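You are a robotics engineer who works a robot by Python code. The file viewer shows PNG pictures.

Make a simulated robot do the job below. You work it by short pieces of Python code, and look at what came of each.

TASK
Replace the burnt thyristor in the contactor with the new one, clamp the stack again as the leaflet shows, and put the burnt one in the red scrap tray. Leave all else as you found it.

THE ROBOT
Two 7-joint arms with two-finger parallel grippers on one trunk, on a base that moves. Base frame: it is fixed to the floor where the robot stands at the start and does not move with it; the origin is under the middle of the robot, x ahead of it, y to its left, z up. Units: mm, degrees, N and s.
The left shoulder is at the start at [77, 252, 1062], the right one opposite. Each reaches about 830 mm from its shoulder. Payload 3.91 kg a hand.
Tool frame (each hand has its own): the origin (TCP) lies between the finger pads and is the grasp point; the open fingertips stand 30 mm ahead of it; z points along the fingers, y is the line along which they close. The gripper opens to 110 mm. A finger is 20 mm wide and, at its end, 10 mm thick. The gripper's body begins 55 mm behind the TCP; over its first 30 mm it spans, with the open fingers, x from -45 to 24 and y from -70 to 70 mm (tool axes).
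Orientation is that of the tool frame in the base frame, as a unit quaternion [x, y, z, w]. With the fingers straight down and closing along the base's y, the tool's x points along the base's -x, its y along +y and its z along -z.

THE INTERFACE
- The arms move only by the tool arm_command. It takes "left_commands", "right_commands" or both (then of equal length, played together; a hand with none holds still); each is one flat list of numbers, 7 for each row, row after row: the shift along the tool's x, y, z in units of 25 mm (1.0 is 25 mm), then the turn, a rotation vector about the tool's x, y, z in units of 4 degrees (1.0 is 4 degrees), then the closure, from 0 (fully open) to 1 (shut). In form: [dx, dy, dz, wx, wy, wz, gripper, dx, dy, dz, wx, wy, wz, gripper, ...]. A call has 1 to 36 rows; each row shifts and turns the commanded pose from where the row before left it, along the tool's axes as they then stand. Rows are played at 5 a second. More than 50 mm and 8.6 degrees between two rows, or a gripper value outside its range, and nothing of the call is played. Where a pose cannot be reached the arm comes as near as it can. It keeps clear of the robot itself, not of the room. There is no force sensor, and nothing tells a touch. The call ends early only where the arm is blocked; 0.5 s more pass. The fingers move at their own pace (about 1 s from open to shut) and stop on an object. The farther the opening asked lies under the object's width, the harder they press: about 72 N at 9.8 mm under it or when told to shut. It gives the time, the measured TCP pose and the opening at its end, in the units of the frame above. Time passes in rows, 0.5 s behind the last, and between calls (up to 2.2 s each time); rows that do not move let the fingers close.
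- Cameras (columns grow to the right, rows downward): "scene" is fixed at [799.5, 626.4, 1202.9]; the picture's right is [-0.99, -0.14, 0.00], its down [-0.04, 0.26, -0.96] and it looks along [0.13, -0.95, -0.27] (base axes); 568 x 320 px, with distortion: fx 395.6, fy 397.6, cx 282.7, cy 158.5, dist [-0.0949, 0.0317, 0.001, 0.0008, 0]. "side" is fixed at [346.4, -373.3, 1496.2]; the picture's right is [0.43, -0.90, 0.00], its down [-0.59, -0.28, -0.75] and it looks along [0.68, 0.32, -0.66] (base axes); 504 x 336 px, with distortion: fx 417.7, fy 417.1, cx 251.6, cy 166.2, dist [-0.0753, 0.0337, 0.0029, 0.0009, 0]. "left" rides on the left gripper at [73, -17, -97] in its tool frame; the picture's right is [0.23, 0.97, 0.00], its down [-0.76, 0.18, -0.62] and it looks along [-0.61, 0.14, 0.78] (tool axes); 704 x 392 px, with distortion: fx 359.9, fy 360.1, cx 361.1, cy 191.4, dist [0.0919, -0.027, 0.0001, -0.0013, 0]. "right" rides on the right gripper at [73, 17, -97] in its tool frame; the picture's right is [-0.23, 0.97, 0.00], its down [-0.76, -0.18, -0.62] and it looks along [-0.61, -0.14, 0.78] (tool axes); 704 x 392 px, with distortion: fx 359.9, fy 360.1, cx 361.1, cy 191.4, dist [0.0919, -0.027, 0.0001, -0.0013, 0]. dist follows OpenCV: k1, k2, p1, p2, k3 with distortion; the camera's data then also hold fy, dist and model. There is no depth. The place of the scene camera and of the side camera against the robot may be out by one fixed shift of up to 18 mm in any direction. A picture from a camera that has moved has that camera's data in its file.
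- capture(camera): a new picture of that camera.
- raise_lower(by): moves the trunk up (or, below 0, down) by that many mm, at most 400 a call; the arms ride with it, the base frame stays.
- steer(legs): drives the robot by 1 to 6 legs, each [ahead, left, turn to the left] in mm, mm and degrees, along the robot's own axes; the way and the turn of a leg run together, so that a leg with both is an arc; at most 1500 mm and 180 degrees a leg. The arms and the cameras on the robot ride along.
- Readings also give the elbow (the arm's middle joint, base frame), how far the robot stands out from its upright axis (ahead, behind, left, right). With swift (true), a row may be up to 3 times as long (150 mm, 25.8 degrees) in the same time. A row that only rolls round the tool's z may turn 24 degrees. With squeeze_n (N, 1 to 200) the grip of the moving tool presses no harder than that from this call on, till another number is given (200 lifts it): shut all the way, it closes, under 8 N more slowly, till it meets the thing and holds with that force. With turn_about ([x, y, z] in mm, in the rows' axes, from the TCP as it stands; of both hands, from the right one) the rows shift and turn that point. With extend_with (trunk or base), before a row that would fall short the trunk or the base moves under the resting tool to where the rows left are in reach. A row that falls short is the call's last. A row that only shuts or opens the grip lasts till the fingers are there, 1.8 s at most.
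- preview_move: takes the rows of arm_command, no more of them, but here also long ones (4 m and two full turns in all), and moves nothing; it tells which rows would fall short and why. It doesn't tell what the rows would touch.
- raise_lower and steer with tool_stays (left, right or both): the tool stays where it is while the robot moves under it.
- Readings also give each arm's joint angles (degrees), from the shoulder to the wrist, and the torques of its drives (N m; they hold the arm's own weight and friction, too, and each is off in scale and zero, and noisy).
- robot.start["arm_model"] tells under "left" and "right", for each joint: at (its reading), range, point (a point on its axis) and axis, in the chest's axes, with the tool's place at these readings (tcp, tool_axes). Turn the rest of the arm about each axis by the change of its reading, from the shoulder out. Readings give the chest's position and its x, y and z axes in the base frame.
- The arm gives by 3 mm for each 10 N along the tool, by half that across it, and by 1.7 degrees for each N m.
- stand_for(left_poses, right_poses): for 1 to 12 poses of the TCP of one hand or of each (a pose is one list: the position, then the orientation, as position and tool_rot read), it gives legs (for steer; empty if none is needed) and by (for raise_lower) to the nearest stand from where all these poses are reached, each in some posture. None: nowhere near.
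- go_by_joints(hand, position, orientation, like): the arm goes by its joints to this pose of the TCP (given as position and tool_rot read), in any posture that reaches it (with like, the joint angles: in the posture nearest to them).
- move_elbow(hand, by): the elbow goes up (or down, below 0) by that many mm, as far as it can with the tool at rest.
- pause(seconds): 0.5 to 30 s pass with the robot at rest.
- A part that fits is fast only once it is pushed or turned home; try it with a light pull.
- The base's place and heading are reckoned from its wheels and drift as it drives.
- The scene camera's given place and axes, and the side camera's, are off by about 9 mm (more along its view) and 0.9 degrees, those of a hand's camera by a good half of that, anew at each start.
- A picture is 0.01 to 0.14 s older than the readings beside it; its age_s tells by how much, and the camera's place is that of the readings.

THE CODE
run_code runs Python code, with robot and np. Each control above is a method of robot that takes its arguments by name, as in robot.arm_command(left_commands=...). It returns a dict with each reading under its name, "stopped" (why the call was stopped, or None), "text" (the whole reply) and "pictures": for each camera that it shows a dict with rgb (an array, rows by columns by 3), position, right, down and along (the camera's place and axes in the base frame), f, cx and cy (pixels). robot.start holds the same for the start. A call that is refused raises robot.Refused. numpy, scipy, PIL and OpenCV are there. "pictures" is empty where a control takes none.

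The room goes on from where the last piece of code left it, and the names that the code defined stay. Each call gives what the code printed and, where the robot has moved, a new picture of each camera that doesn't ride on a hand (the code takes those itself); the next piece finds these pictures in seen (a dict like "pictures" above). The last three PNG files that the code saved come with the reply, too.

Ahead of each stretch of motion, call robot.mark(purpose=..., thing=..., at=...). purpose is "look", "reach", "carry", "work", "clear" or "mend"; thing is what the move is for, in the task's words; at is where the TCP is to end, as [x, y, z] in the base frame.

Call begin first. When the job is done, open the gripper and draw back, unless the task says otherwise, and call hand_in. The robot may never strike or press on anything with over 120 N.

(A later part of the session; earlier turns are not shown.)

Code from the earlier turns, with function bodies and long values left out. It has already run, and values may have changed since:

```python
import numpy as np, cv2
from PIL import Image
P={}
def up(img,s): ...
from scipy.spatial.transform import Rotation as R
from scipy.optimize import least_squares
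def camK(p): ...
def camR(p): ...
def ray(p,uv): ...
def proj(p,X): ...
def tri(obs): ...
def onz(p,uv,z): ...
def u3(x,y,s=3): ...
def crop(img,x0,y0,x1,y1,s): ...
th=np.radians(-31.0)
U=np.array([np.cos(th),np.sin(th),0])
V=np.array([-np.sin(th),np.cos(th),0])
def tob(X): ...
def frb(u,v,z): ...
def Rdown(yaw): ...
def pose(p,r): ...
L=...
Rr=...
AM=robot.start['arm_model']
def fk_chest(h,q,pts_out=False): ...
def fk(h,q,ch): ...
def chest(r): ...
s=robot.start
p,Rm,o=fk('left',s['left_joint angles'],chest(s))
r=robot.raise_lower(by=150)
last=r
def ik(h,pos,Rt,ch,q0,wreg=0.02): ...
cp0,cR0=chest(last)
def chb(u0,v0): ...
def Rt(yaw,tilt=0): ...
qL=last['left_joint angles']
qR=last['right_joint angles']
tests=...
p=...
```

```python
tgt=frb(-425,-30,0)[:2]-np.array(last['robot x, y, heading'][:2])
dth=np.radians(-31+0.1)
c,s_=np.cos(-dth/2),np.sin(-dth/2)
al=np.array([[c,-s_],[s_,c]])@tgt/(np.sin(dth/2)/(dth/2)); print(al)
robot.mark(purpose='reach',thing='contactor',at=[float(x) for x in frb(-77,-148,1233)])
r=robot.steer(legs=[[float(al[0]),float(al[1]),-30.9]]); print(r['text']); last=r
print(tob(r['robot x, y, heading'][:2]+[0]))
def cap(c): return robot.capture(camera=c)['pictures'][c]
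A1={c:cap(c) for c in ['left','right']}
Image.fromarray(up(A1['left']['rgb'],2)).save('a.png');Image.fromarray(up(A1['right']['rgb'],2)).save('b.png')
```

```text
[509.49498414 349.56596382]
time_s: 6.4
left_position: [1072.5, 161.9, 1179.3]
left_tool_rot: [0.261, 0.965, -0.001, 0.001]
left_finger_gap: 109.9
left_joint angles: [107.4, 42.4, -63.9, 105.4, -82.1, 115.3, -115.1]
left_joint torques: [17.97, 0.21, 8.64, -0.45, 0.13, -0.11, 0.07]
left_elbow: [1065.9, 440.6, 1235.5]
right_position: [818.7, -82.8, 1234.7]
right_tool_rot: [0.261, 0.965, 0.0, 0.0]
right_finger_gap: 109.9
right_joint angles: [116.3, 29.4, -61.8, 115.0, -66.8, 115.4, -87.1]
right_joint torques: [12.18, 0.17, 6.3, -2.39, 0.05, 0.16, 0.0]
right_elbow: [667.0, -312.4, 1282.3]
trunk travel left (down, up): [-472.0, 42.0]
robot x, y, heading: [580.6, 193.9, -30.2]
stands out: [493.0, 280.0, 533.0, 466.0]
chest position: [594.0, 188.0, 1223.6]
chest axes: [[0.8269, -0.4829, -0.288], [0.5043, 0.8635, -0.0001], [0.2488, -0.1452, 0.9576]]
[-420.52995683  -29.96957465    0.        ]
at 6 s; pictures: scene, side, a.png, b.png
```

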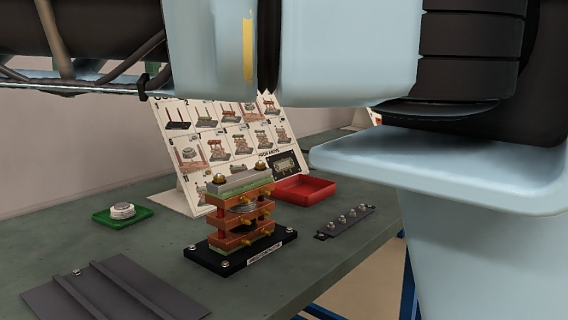

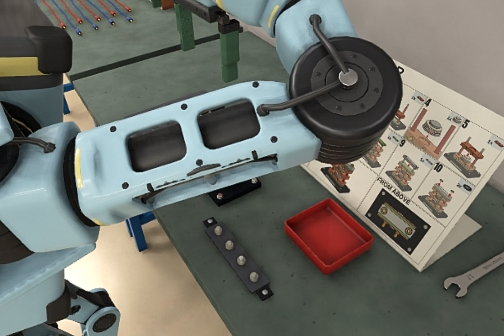

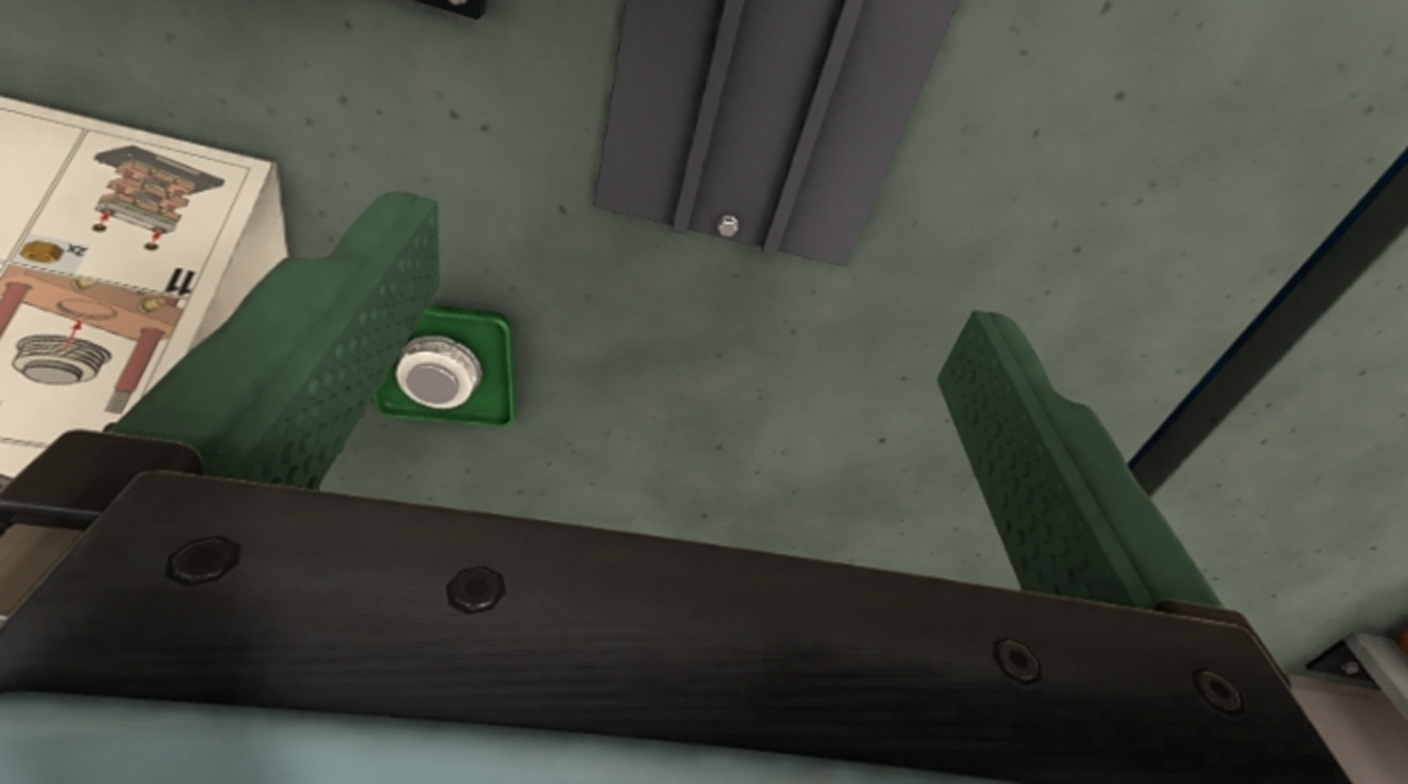

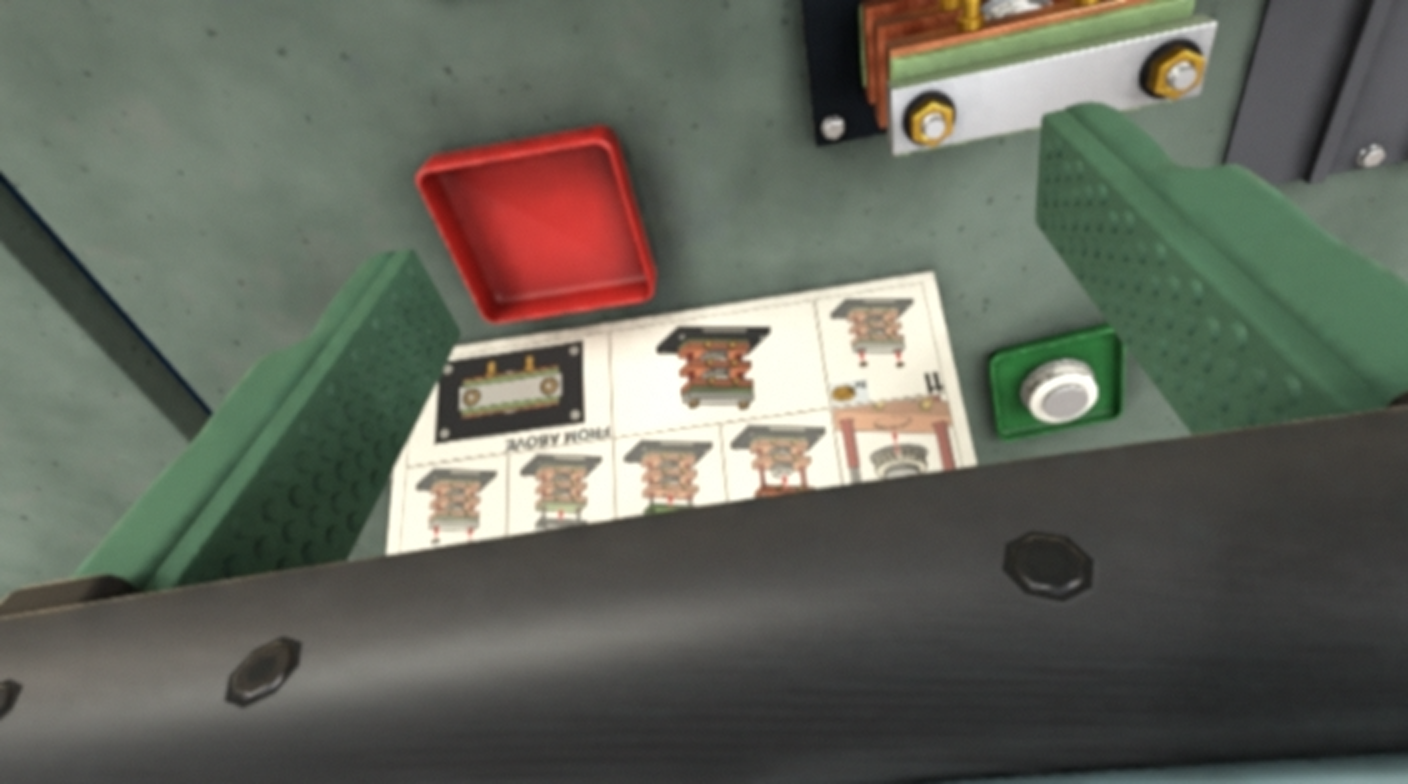

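```python
def tcp(r,h): return np.array(r[h+'_position'],float),R.from_quat(r[h+'_tool_rot'])
def shot(h):
    r=robot.capture(camera=h); p=r['pictures'][h]
    p['hand']=h
    if h in('left','right'):
        p['tp'],p['tR']=tcp(r,h); p['gap']=r[h+'_finger_gap']
    return p
r=robot.capture(camera='left'); print(r.keys()); print(r['text'])
S={}
S['L0']=shot('left');S['R0']=shot('right')
for k in ['L0','R0']:
    p=S[k]; 
    print(k,p['tR'].inv().apply(p['position']-p['tp']).round(2),(p['tR'].inv().as_matrix()@camR(p).T).T.round(4))
    X=[p['tp']+p['tR'].apply([x,y,30]) for y in(-55,55) for x in(10,-10)]
    print(proj(p,X).round(1))
def grid(img,x0,y0,w,h,s,step=10,marks=()):
    x0=int(max(0,x0));y0=int(max(0,y0))
    im=np.ascontiguousarray(crop(img,x0,y0,x0+w,y0+h,s))
    for x in range((x0//step+1)*step,x0+w,step):
        X=int((x-x0+.5)*s); cv2.line(im,(X,0),(X,8),(255,255,0),1); cv2.putText(im,str(x),(X-12,20),0,.38,(255,255,0),1)
    for y in range((y0//step+1)*step,y0+h,step):
        Y=int((y-y0+.5)*s); cv2.line(im,(0,Y),(8,Y),(255,255,0),1); cv2.putText(im,str(y),(10,Y+4),0,.38,(255,255,0),1)
    for m in marks:
        cv2.drawMarker(im,(int((m[0]-x0+.5)*s),int((m[1]-y0+.5)*s)),(255,0,255),0,7,1)
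    return im
def save(n,im): Image.fromarray(im).save(n)
def gam(im,g=0.6): return (255*(im/255.)**g).astype(np.uint8)
save('a.png',np.hstack([grid(gam(S['L0']['rgb']),170,80,70,80,10),grid(gam(S['L0']['rgb']),455,135,70,80,10)]))
save('b.png',np.hstack([grid(gam(S['R0']['rgb']),175,110,70,80,10),grid(gam(S['R0']['rgb']),505,40,70,80,10)]))
save('c.png',grid(S['R0']['rgb'],430,0,190,90,8))
```

```text
dict_keys(['stopped', 'text', 'taken', 'pictures'])
taken
Traceback (most recent call last):
  File "code8", line 11, in <module>
    S['L0']=shot('left');S['R0']=shot('right')
            ~~~~^^^^^^^^
  File "code8", line 7, in shot
    p['tp'],p['tR']=tcp(r,h); p['gap']=r[h+'_finger_gap']
                    ~~~^^^^^
  File "code8", line 2, in tcp
    def tcp(r,h): return np.array(r[h+'_position'],float),R.from_quat(r[h+'_tool_rot'])
                                  ~^^^^^^^^^^^^^^^
KeyError: 'left_position'
at 6 s; pictures: none, as the robot has not moved
```

```python
def shot(h):
    p=dict(robot.capture(camera=h)['pictures'][h])
    p['hand']=h
    if h in('left','right'):
        p['tp'],p['tR']=tcp(last,h); p['gap']=last[h+'_finger_gap']
    return p
S={}
S['L0']=shot('left');S['R0']=shot('right')
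for k in ['L0','R0']:
    p=S[k]; 
    print(k,p['tR'].inv().apply(p['position']-p['tp']).round(2),(p['tR'].inv().as_matrix()@camR(p).T).T.round(4))
    X=[p['tp']+p['tR'].apply([x,y,30]) for y in(-55,55) for x in(10,-10)]
    print(proj(p,X).round(1))
for h in ['left','right']:
    p=P[h]; tp,tR=tcp(robot.start,h)
    print(h,tR.inv().apply(p['position']-tp).round(2),(tR.inv().as_matrix()@camR(p).T).T.round(4))
def grid(img,x0,y0,w,h,s,step=10,marks=()):
    x0=int(max(0,x0));y0=int(max(0,y0))
    im=np.ascontiguousarray(crop(img,x0,y0,x0+w,y0+h,s))
    for x in range((x0//step+1)*step,x0+w,step):
        X=int((x-x0+.5)*s); cv2.line(im,(X,0),(X,8),(255,255,0),1); cv2.putText(im,str(x),(X-12,20),0,.38,(255,255,0),1)
    for y in range((y0//step+1)*step,y0+h,step):
        Y=int((y-y0+.5)*s); cv2.line(im,(0,Y),(8,Y),(255,255,0),1); cv2.putText(im,str(y),(10,Y+4),0,.38,(255,255,0),1)
    for m in marks:
        cv2.drawMarker(im,(int((m[0]-x0+.5)*s),int((m[1]-y0+.5)*s)),(255,0,255),0,7,1)
    return im
def save(n,im): Image.fromarray(im).save(n)
def gam(im,g=0.6): return (255*(im/255.)**g).astype(np.uint8)
save('a.png',np.hstack([grid(gam(S['L0']['rgb']),170,80,70,80,10),grid(gam(S['L0']['rgb']),455,135,70,80,10)]))
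save('b.png',np.hstack([grid(gam(S['R0']['rgb']),175,110,70,80,10),grid(gam(S['R0']['rgb']),505,40,70,80,10)]))
save('c.png',grid(S['R0']['rgb'],430,0,190,90,8))
```

```text
L0 [ 72.41 -16.72 -96.95] [[ 0.2261  0.9742 -0.001 ]
 [-0.7625  0.1762 -0.6225]
 [-0.6062  0.1415  0.7826]]
[[217.3  84.8]
 [218.5 133.1]
 [498.7 144.9]
 [477.4 183.3]]
R0 [ 73.66  19.07 -96.9 ] [[-2.273e-01  9.738e-01  6.000e-04]
 [-7.617e-01 -1.775e-01 -6.231e-01]
 [-6.067e-01 -1.420e-01  7.822e-01]]
[[219.2 148.4]
 [240.9 186.4]
 [497.6  89.4]
 [497.1 136.7]]
left [ 74.2  -15.89 -97.37] [[ 0.2282  0.9736 -0.0023]
 [-0.7608  0.1769 -0.6245]
 [-0.6076  0.1443  0.781 ]]
right [ 70.4   17.9  -97.66] [[-0.2295  0.9733  0.0027]
 [-0.7612 -0.1777 -0.6238]
 [-0.6066 -0.1452  0.7816]]
at 6 s; pictures: a.png, b.png, c.png
```

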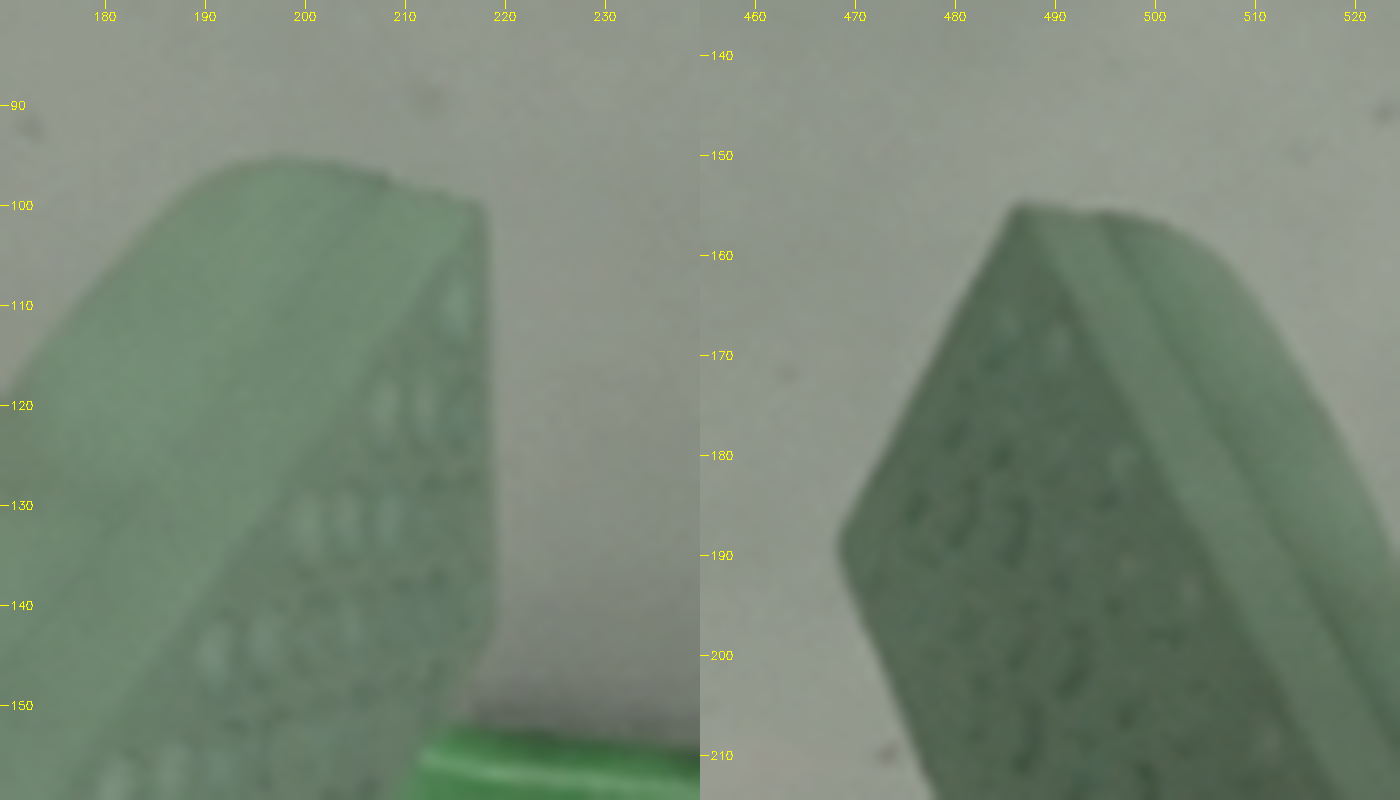

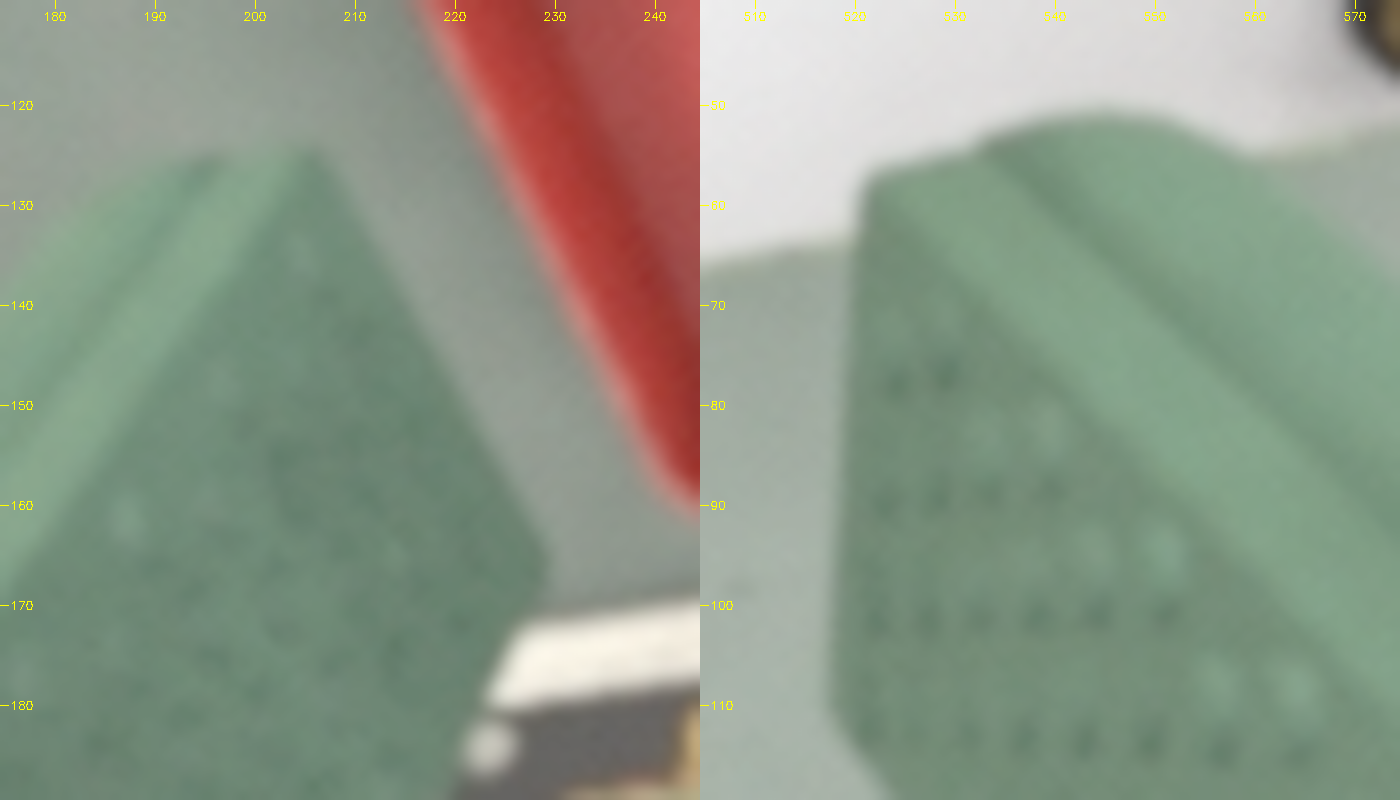

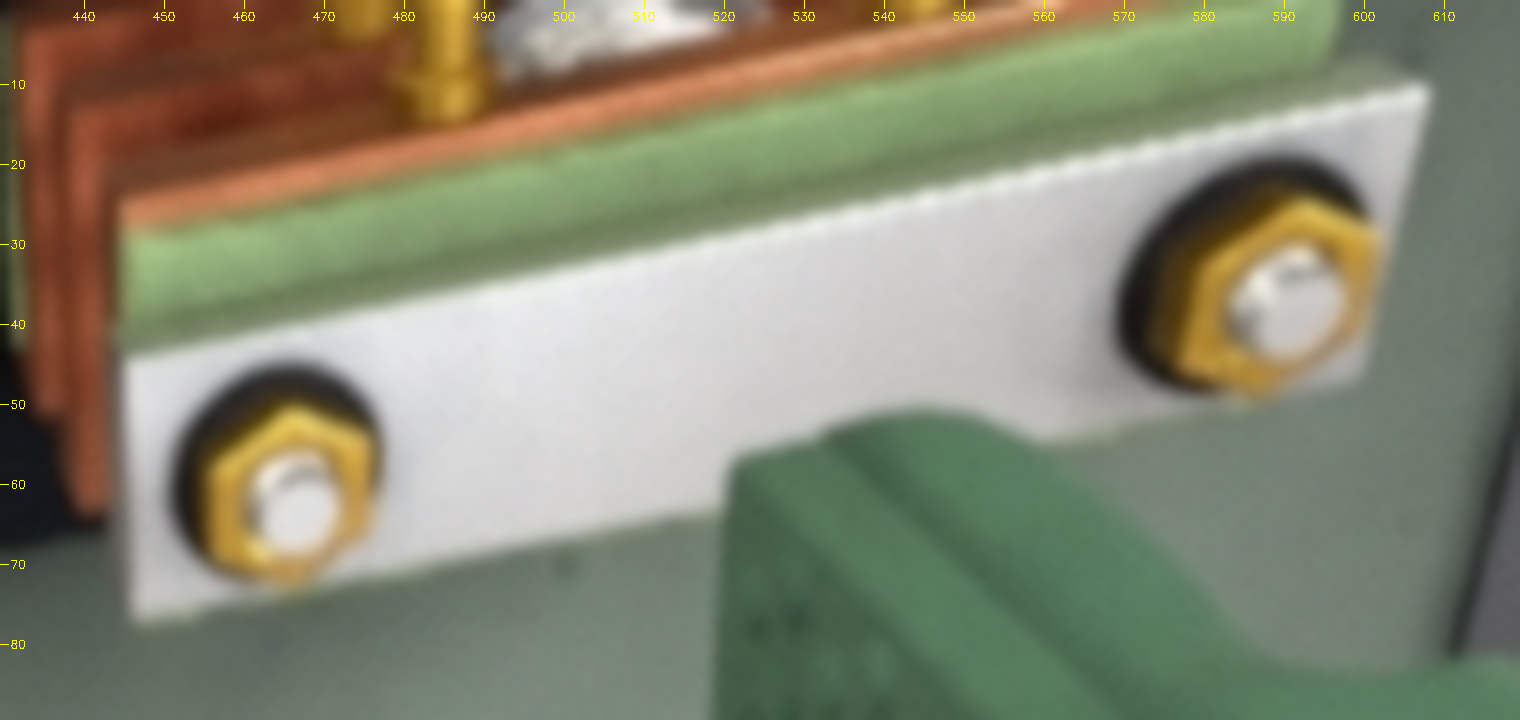

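```python
def nomR(h):
    s=1 if h=='left' else -1
    al=np.array([-0.6070,s*0.1425,0.7819]);al/=np.linalg.norm(al)
    rt=np.array([s*0.2281,0.9736,0]);rt-=al*(rt@al);rt/=np.linalg.norm(rt)
    return np.array([rt,np.cross(al,rt),al])
NOMP={'left':np.array([73,-17,-97.]),'right':np.array([73,17,-97.])}
def toolcam(h,x):
    Rm=R.from_rotvec(np.radians(x[3:6])).as_matrix()@nomR(h)
    p=dict(S['L0'] if h=='left' else S['R0']);p.update(position=NOMP[h]+x[:3],right=Rm[0],down=Rm[1],along=Rm[2]);return p
FC={'left':[((10,-54.95,30),(218.2,99.8)),((-10,-54.95,30),(219.3,142.3)),((10,54.95,30),(486.2,154.4)),((-10,54.95,30),(467.8,189))],
    'right':[((10,-54.95,30),(205.6,123.8)),((-10,-54.95,30),(229.8,166.2)),((10,54.95,30),(520.8,57.0)),((-10,54.95,30),(517.2,110.7))]}
MC={}
for h in FC:
    X=np.array([a for a,b in FC[h]],float);uv=np.array([b for a,b in FC[h]])
    for free in(0,1):
        def f(x):
            XX=X.copy(); XX[:,0]*=1+free*x[6]
            return np.r_[((proj(toolcam(h,x),XX)-uv)/0.5).ravel(),x[3:6]/0.4,x[6]*.01]
        o=least_squares(f,np.zeros(7)); print(h,o.x.round(2),(o.fun*.5).round(1))
    MC[h]=o.x[:6]
ims=[]
for h,k in(('left','L0'),('right','R0')):
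    p=toolcam(h,MC[h]); im=up(gam(S[k]['rgb']),2).copy()
    for y in(-55,55):
        for x in(-10,10):
            for z in range(-50,31,5):
                a=proj(p,[x,y,z])[0]; cv2.circle(im,(int(a[0]*2+.5),int(a[1]*2+.5)),1,(255,0,0),-1)
        for yy in (10,15,20):
            for z in range(-50,31,10):
                a=proj(p,[10,y+np.sign(y)*yy,z])[0]; cv2.circle(im,(int(a[0]*2+.5),int(a[1]*2+.5)),1,(0,0,255),-1)
    ims.append(im[:640])
save('a.png',np.vstack(ims))
```

```text
left [ 7.58  1.37 -2.86  0.4   0.24 -0.23  0.  ] [ 0.  -1.   0.3  1.1  0.3 -0.6 -0.7  0.7  0.5  0.3 -0.3  0. ]
left [ 6.46  1.07 -3.22  0.02  0.06 -0.29 -0.05] [-0.  -0.1  0.   0.  -0.   0.1 -0.  -0.1  0.   0.1 -0.4 -0. ]
right [-12.16  -2.96   8.36   0.56  -0.42   0.49   0.  ] [-0.2 -0.8  0.7  1.1 -0.1 -1.3 -0.4  1.4  0.7 -0.5  0.6  0. ]
right [-13.37  -2.52   8.09   0.12  -0.18   0.6   -0.05] [ 0.2  0.1 -0.2  0.  -0.1 -0.2  0.   0.   0.1 -0.2  0.7 -0. ]
at 6 s; pictures: a.png
```

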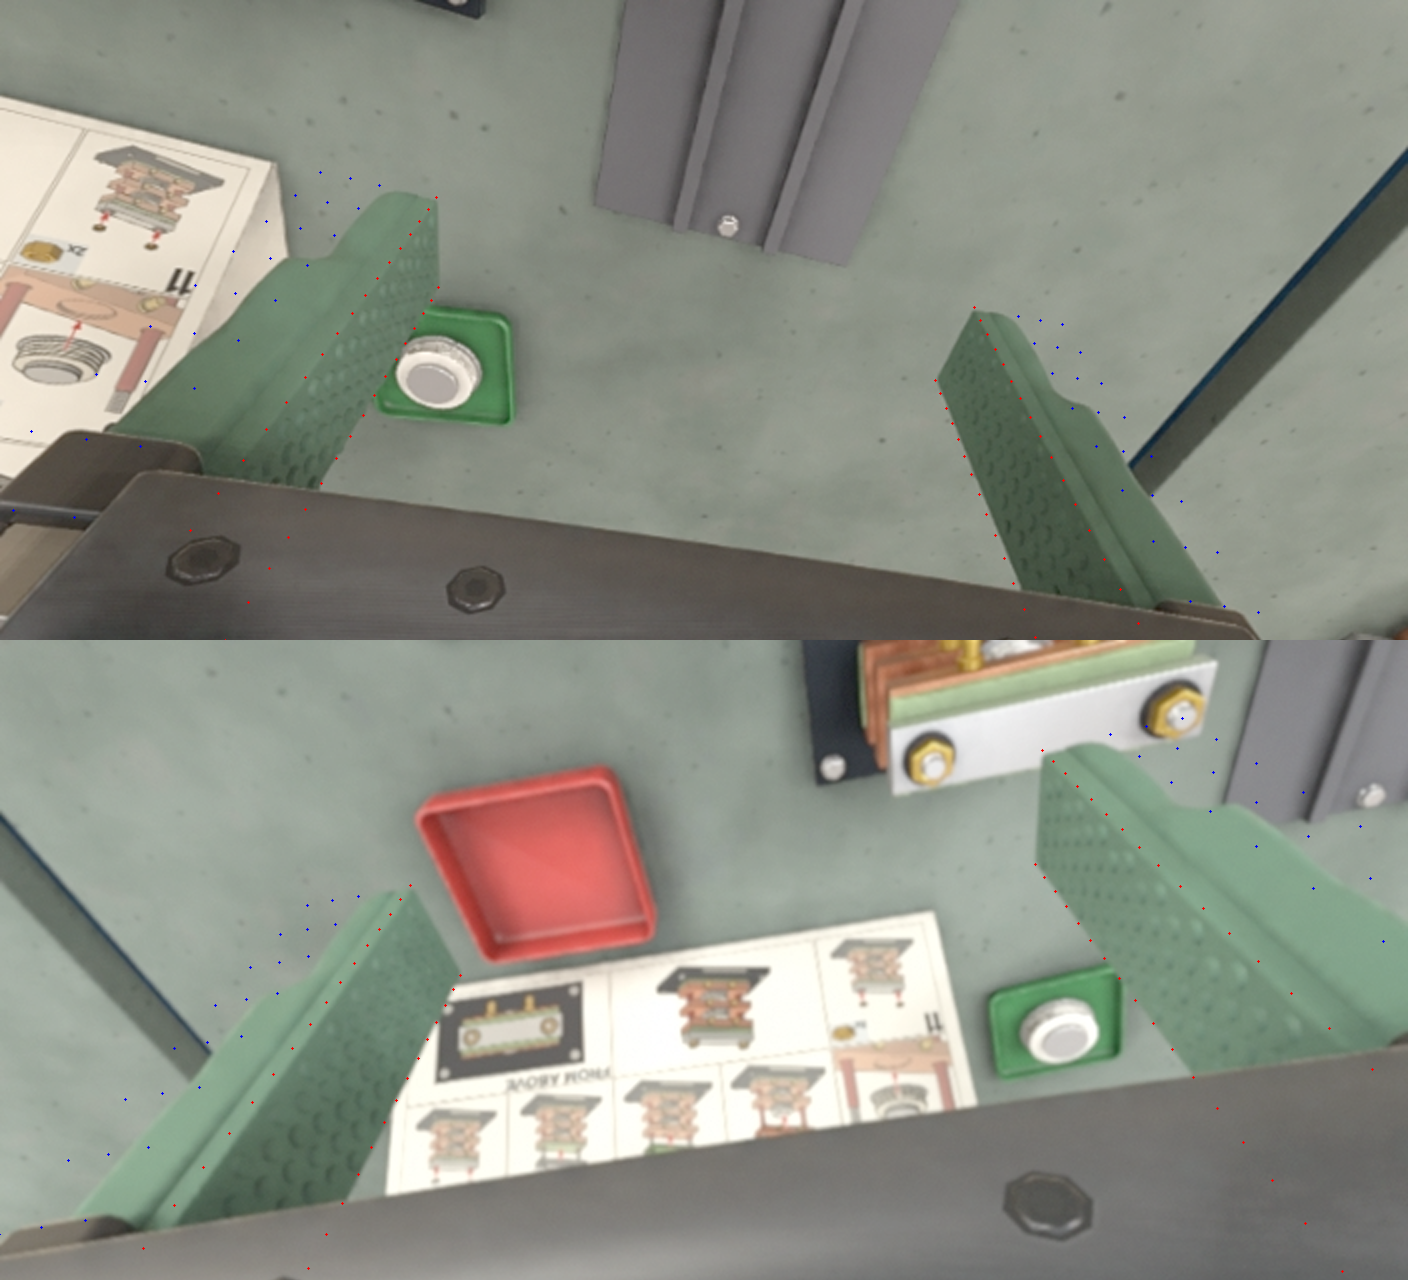

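```python
def toolpose(p):
    h=p['hand']
    Rt_=R.from_matrix(camR(p).T@nomR(h)); pos=np.array(p['position'])-Rt_.apply(NOMP[h]); return pos,Rt_
def fix(p,tp=None,tR=None):
    h=p['hand']; c=toolcam(h,MC[h])
    if tp is None:
        a,b=toolpose(p); tp=(a+p['tp'])/2; tR=R.concatenate([b,p['tR']]).mean()
    q=dict(p); q.update(position=tp+tR.apply(c['position']),right=tR.apply(c['right']),down=tR.apply(c['down']),along=tR.apply(c['along']),tp2=tp,tR2=tR); return q
l0,r0=fix(S['L0']),fix(S['R0'])
def u2(x,y): return u3(x,y,2)
for k,(a,b) in {'new':((433,384),(1067,402)),'platebolt':((728,227),(1372,156)),'leafBL':((276,162),(933,271))}.items():
    X,e=tri([(l0,u2(*a)),(r0,u2(*b))]); print(k,tob(X).round(1),np.round(e,1))
for z in(1000,1007,1014):
    a=onz(r0,(467,63.2),z);b=onz(r0,(591.2,38.8),z);print(z,tob(a).round(1),tob(b).round(1),np.linalg.norm(a-b).round(1))
for h in('left','right'):
    p,Rm,o=fk(h,last[h+'_joint angles'],chest(last)); print(h,p.round(1),last[h+'_position'],toolpose(S['L0' if h=='left' else 'R0'])[0].round(1))
save('a.png',np.hstack([np.rot90(crop(S['L0']['rgb'],0,50,130,220,6),2),np.rot90(crop(S['L0']['rgb'],170,130,300,300,6),2)]))
```

```text
new [291.8  58.8 880. ] [3.9 3.9]
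platebolt [138.1 232.8 856.8] [3.6 3.6]
leafBL [166.  -35.2 851.9] [3.1 3.1]
1000 [  -3.9  -62.9 1000. ] [  -1.4   36.9 1000. ] 99.8
1007 [  -6.7  -64.3 1007. ] [  -4.2   33.3 1007. ] 97.6
1014 [  -9.5  -65.8 1014. ] [  -7.1   29.6 1014. ] 95.5
left [1073.5  161.9 1179.5] [1072.5, 161.9, 1179.3] [1073.   161.8 1179.2]
right [ 818.2  -80.7 1233.9] [818.7, -82.8, 1234.7] [ 819.2  -80.6 1234.6]
at 6 s; pictures: a.png
```

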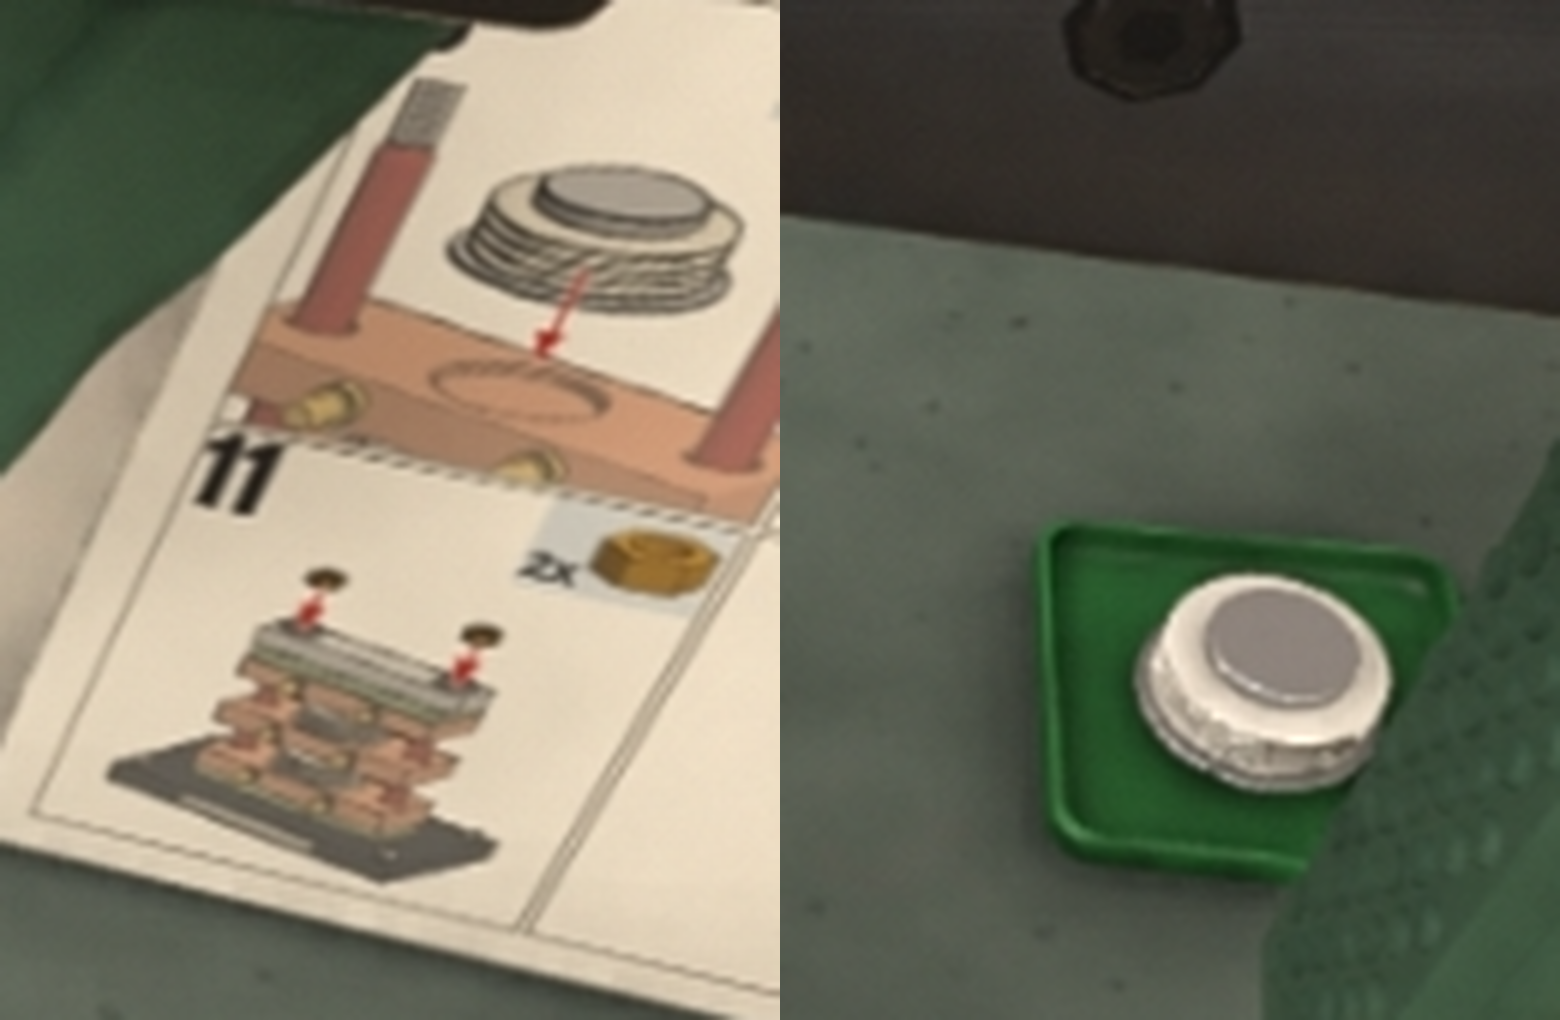

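```python
from scipy.spatial.transform import Slerp
def Rb(yaw,tilt=0): return Rdown(yaw+np.degrees(th))*R.from_euler('y',tilt,degrees=True)
def yawof(Rr):
    y=Rr.apply([0,1,0]); return np.degrees(np.arctan2(-(y@U),y@V))
def gv(gap): return float(np.clip(1-gap/110.,0,1))
CMD={}
for h,k in(('left',l0),('right',r0)):
    p,Rm,o=fk(h,last[h+'_joint angles'],chest(last))
    CMD[h]=[(2*k['tp2']+p)/3,k['tR2'],0.0]
def seg(a,b,n=None,vmax=40,wmax=7.5,ease=True):
    (p0,R0,g0),(p1,R1,g1)=a,b
    d=np.linalg.norm(p1-p0);w=np.degrees((R0.inv()*R1).magnitude())
    if n is None: n=max(1,int(np.ceil(max(d/vmax,w/wmax)*(1.3 if ease else 1))))
    t=np.arange(1,n+1)/n
    if ease and n>3:
        vel=np.minimum(1,np.minimum(np.arange(1,n+1),np.arange(n,0,-1))/(max(2,n*.25)+.5)); t=np.cumsum(vel)/vel.sum()
    rv=(R0.inv()*R1).as_rotvec()
    return [[p0+(p1-p0)*s,R0*R.from_rotvec(rv*s),g0+(g1-g0)*s] for s in t]
def torows(h,path):
    p,Rr,g=CMD[h]; out=[]
    for p1,R1,g1 in path:
        out+=list(Rr.inv().apply(p1-p)/25)+list(np.degrees((Rr.inv()*R1).as_rotvec())/4)+[float(np.clip(g1,0,1))]
        p,Rr=p1,R1
    return [float(x) for x in out]
LOG=[]
def show(h):
    p,Rr=tcp(last,h); pf,Rf,o=fk(h,last[h+'_joint angles'],chest(last))
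    print(h,'t',last['time_s'],'cmd',tob(CMD[h][0]).round(1),'rd-cmd',(tob(p)-tob(CMD[h][0])).round(1),'fk-cmd',(tob(pf)-tob(CMD[h][0])).round(1),'yaw %.1f'%yawof(Rr),'rot',np.degrees((Rr*CMD[h][1].inv()).as_rotvec()).round(2),'gap',last[h+'_finger_gap'],'q',np.round(last[h+'_joint angles']).astype(int).tolist(),'tq',last[h+'_joint torques'])
def play(left=None,right=None,preview=False,quiet=False,**kw):
    global last
    paths={h:list(p) for h,p in(('left',left),('right',right)) if p is not None}
    n=max(len(p) for p in paths.values())
    for p in paths.values(): p+= [p[-1]]*(n-len(p))
    args={h+'_commands':torows(h,p) for h,p in paths.items()}
    if preview:
        r=robot.preview_move(**args); print(n,'rows:',r['text']); return r
    r=robot.arm_command(**args,**kw); last=r
    for h,p in paths.items(): CMD[h]=list(p[-1])
    LOG.append({k:v for k,v in r.items() if k!='pictures'}|{'cmd':{h:list(CMD[h]) for h in CMD}})
    if r['stopped']: print('STOPPED',r['stopped'],r['text'])
    if not quiet:
        for h in paths: show(h)
    return r
def PZ(u,v,z,yaw,gap,tilt=0): return [frb(u,v,z),Rb(yaw,tilt),gv(gap)]
def mark(pu,thing,pose): robot.mark(purpose=pu,thing=thing,at=[round(float(x),1) for x in pose[0]])
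tr=PZ(-12,-63,1110,-10,40); tl=PZ(-50,280,1170,0,110)
pr=seg(CMD['right'],tr,n=7); pl=seg(CMD['left'],tl,n=7)
r=play(left=pl,right=pr,preview=True)
if 'short' not in r['text'] or True:
    print({k:v for k,v in r.items() if k!='text'})
```

```text
7 rows: every row is in reach
{'stopped': None, 'every row is in reach': '', 'pictures': {}}
at 6 s; pictures: scene, side
```

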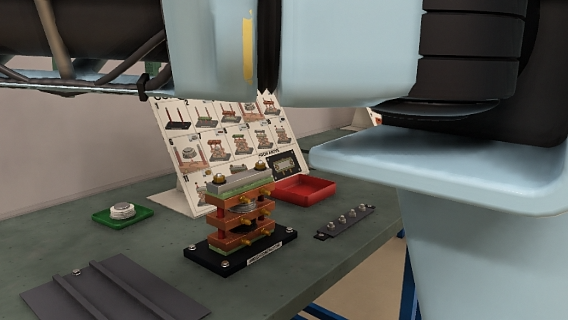

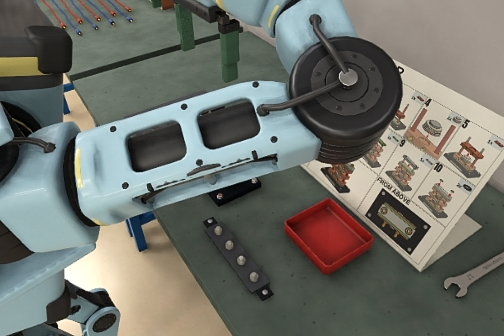

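```python
tr=PZ(-20,-63,1110,-10,40)
pr=seg(CMD['right'],tr,n=7)
mark('reach','right nut',tr)
r=play(left=pl,right=pr)
S['L1']=shot('left');S['R1']=shot('right')
for k in('L1','R1'): print(tob(toolpose(S[k])[0]).round(1))
save('a.png',up(S['L1']['rgb'],2));save('b.png',up(S['R1']['rgb'],2))
print(last['chest position'])
```

```text
left t 8.2 cmd [ -50.  280. 1170.] rd-cmd [-1.7 -1.9 -0.6] fk-cmd [-2.1 -0.4 -0.1] yaw 0.3 rot [-0.06 -0.22  0.26] gap 109.9 q [121, 64, -78, 121, -73, 107, -121] tq [12.88, -1.88, 7.65, -1.81, 0.09, -0.13, 0.1]
right t 8.2 cmd [ -20.  -63. 1110.] rd-cmd [-0.5  1.   0.7] fk-cmd [-0.5  1.2  0.3] yaw -9.9 rot [-0.21  0.08  0.14] gap 40.3 q [118, 21, -87, 106, -79, 94, -83] tq [13.0, 0.25, 7.7, -1.5, -0.01, 0.01, -0.02]
[ -51.4  277.5 1169.5]
[ -20.1  -61.4 1111.4]
[594.7, 187.6, 1221.6]
at 8 s; pictures: scene, side, a.png, b.png
```

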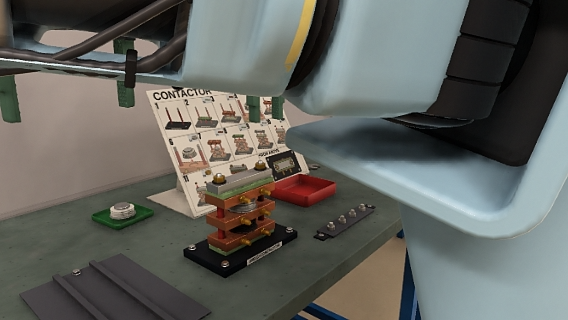

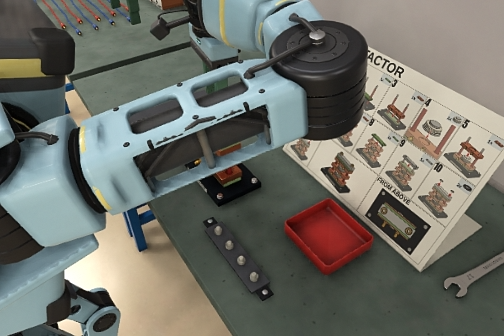

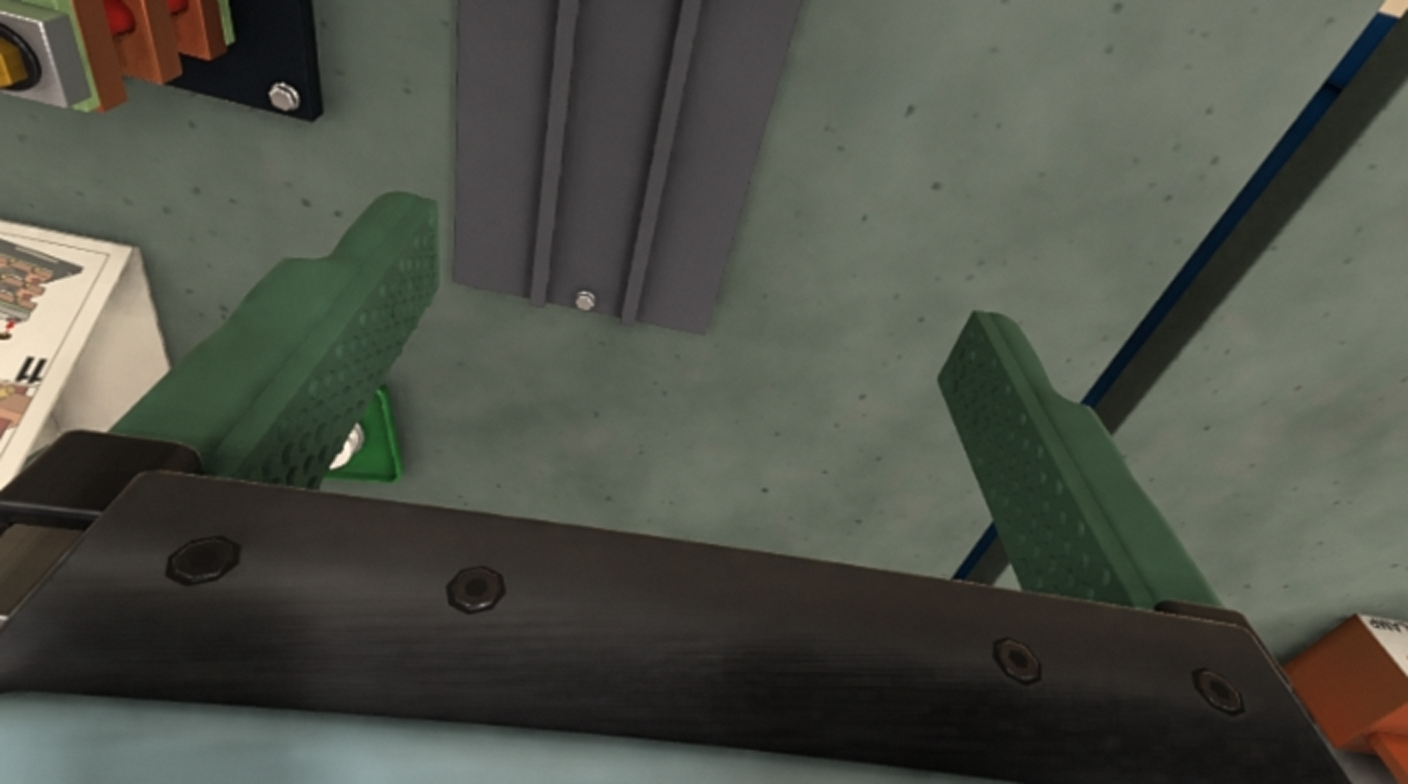

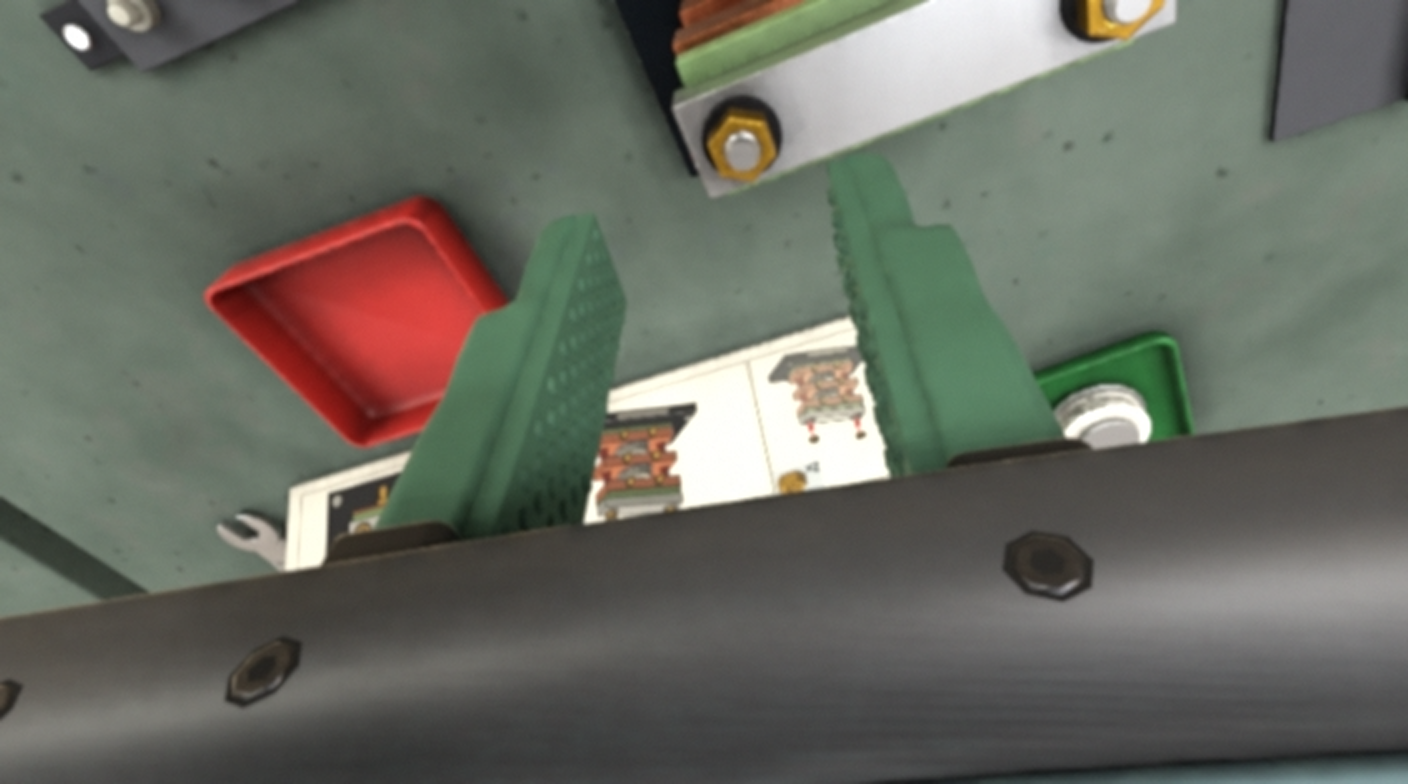

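```python
from scipy import ndimage as ndi
def specks(p):
    im=p['rgb'].astype(np.float32); g=im.mean(2)
    bg=cv2.medianBlur(p['rgb'],11).astype(np.float32); bgm=bg.mean(2)
    tab=(bg[...,1]>bg[...,0]*1.02)&(bg[...,1]<bg[...,0]*1.25)&(bg[...,1]>bg[...,2]*1.02)&(bg[...,1]<bg[...,2]*1.3)&(bgm>50)&(bgm<185)
    tab=ndi.binary_erosion(tab,iterations=7)
    d=(cv2.GaussianBlur(g,(0,0),4)-cv2.GaussianBlur(g,(0,0),1.0))/bgm.clip(1)
    mx=(d==ndi.maximum_filter(d,7))&(d>0.035)&tab
    out=[]
    for y,x in zip(*np.nonzero(mx)):
        w=np.clip(d[y-3:y+4,x-3:x+4]-d[y,x]*.4,0,None)
        if w.shape!=(7,7): continue
        yy,xx=np.mgrid[-3:4,-3:4]; out.append((x+(w*xx).sum()/w.sum(),y+(w*yy).sum()/w.sum(),d[y,x]))
    return np.array(out).reshape(-1,3)
def prep(k,rd):
    p=S[k];h=p['hand'];a,b=toolpose(p);pf,Rf,o=fk(h,rd[h+'_joint angles'],chest(rd))
    p['p0']=(a+p['tp']+pf)/3; p['R0']=R.concatenate([b,p['tR'],R.from_matrix(Rf)]).mean(); p['sp']=specks(p)
for k in('L1','R1'): prep(k,last)
for k,q in(('L0',l0),('R0',r0)):
    S[k]['p0']=q['tp2'];S[k]['R0']=q['tR2'];S[k]['sp']=specks(S[k])
def cam(k):
    p=S[k]; return fix(p,p.get('p1',p['p0']),p.get('R1',p['R0']))
top=np.zeros((900,1400,3),np.uint8)
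for k,col in zip(S,[(255,80,80),(80,255,80),(255,255,0),(80,160,255)]):
    c=cam(k);print(k,len(S[k]['sp']))
    for x,y,d in S[k]['sp']:
        b=tob(onz(c,(x,y),851)); cv2.circle(top,(int(700-b[1]),int(650-b[0])),int(1+d*30),col,1)
save('a.png',top)
save('b.png',np.hstack([grid(S['R1']['rgb'],330,30,80,75,10),grid(S['R1']['rgb'],520,0,80,75,10)]))
save('c.png',grid(S['L1']['rgb'],0,0,170,70,8))
```

```text
L0 87
R0 50
L1 92
R1 53
at 8 s; pictures: a.png, b.png, c.png
```

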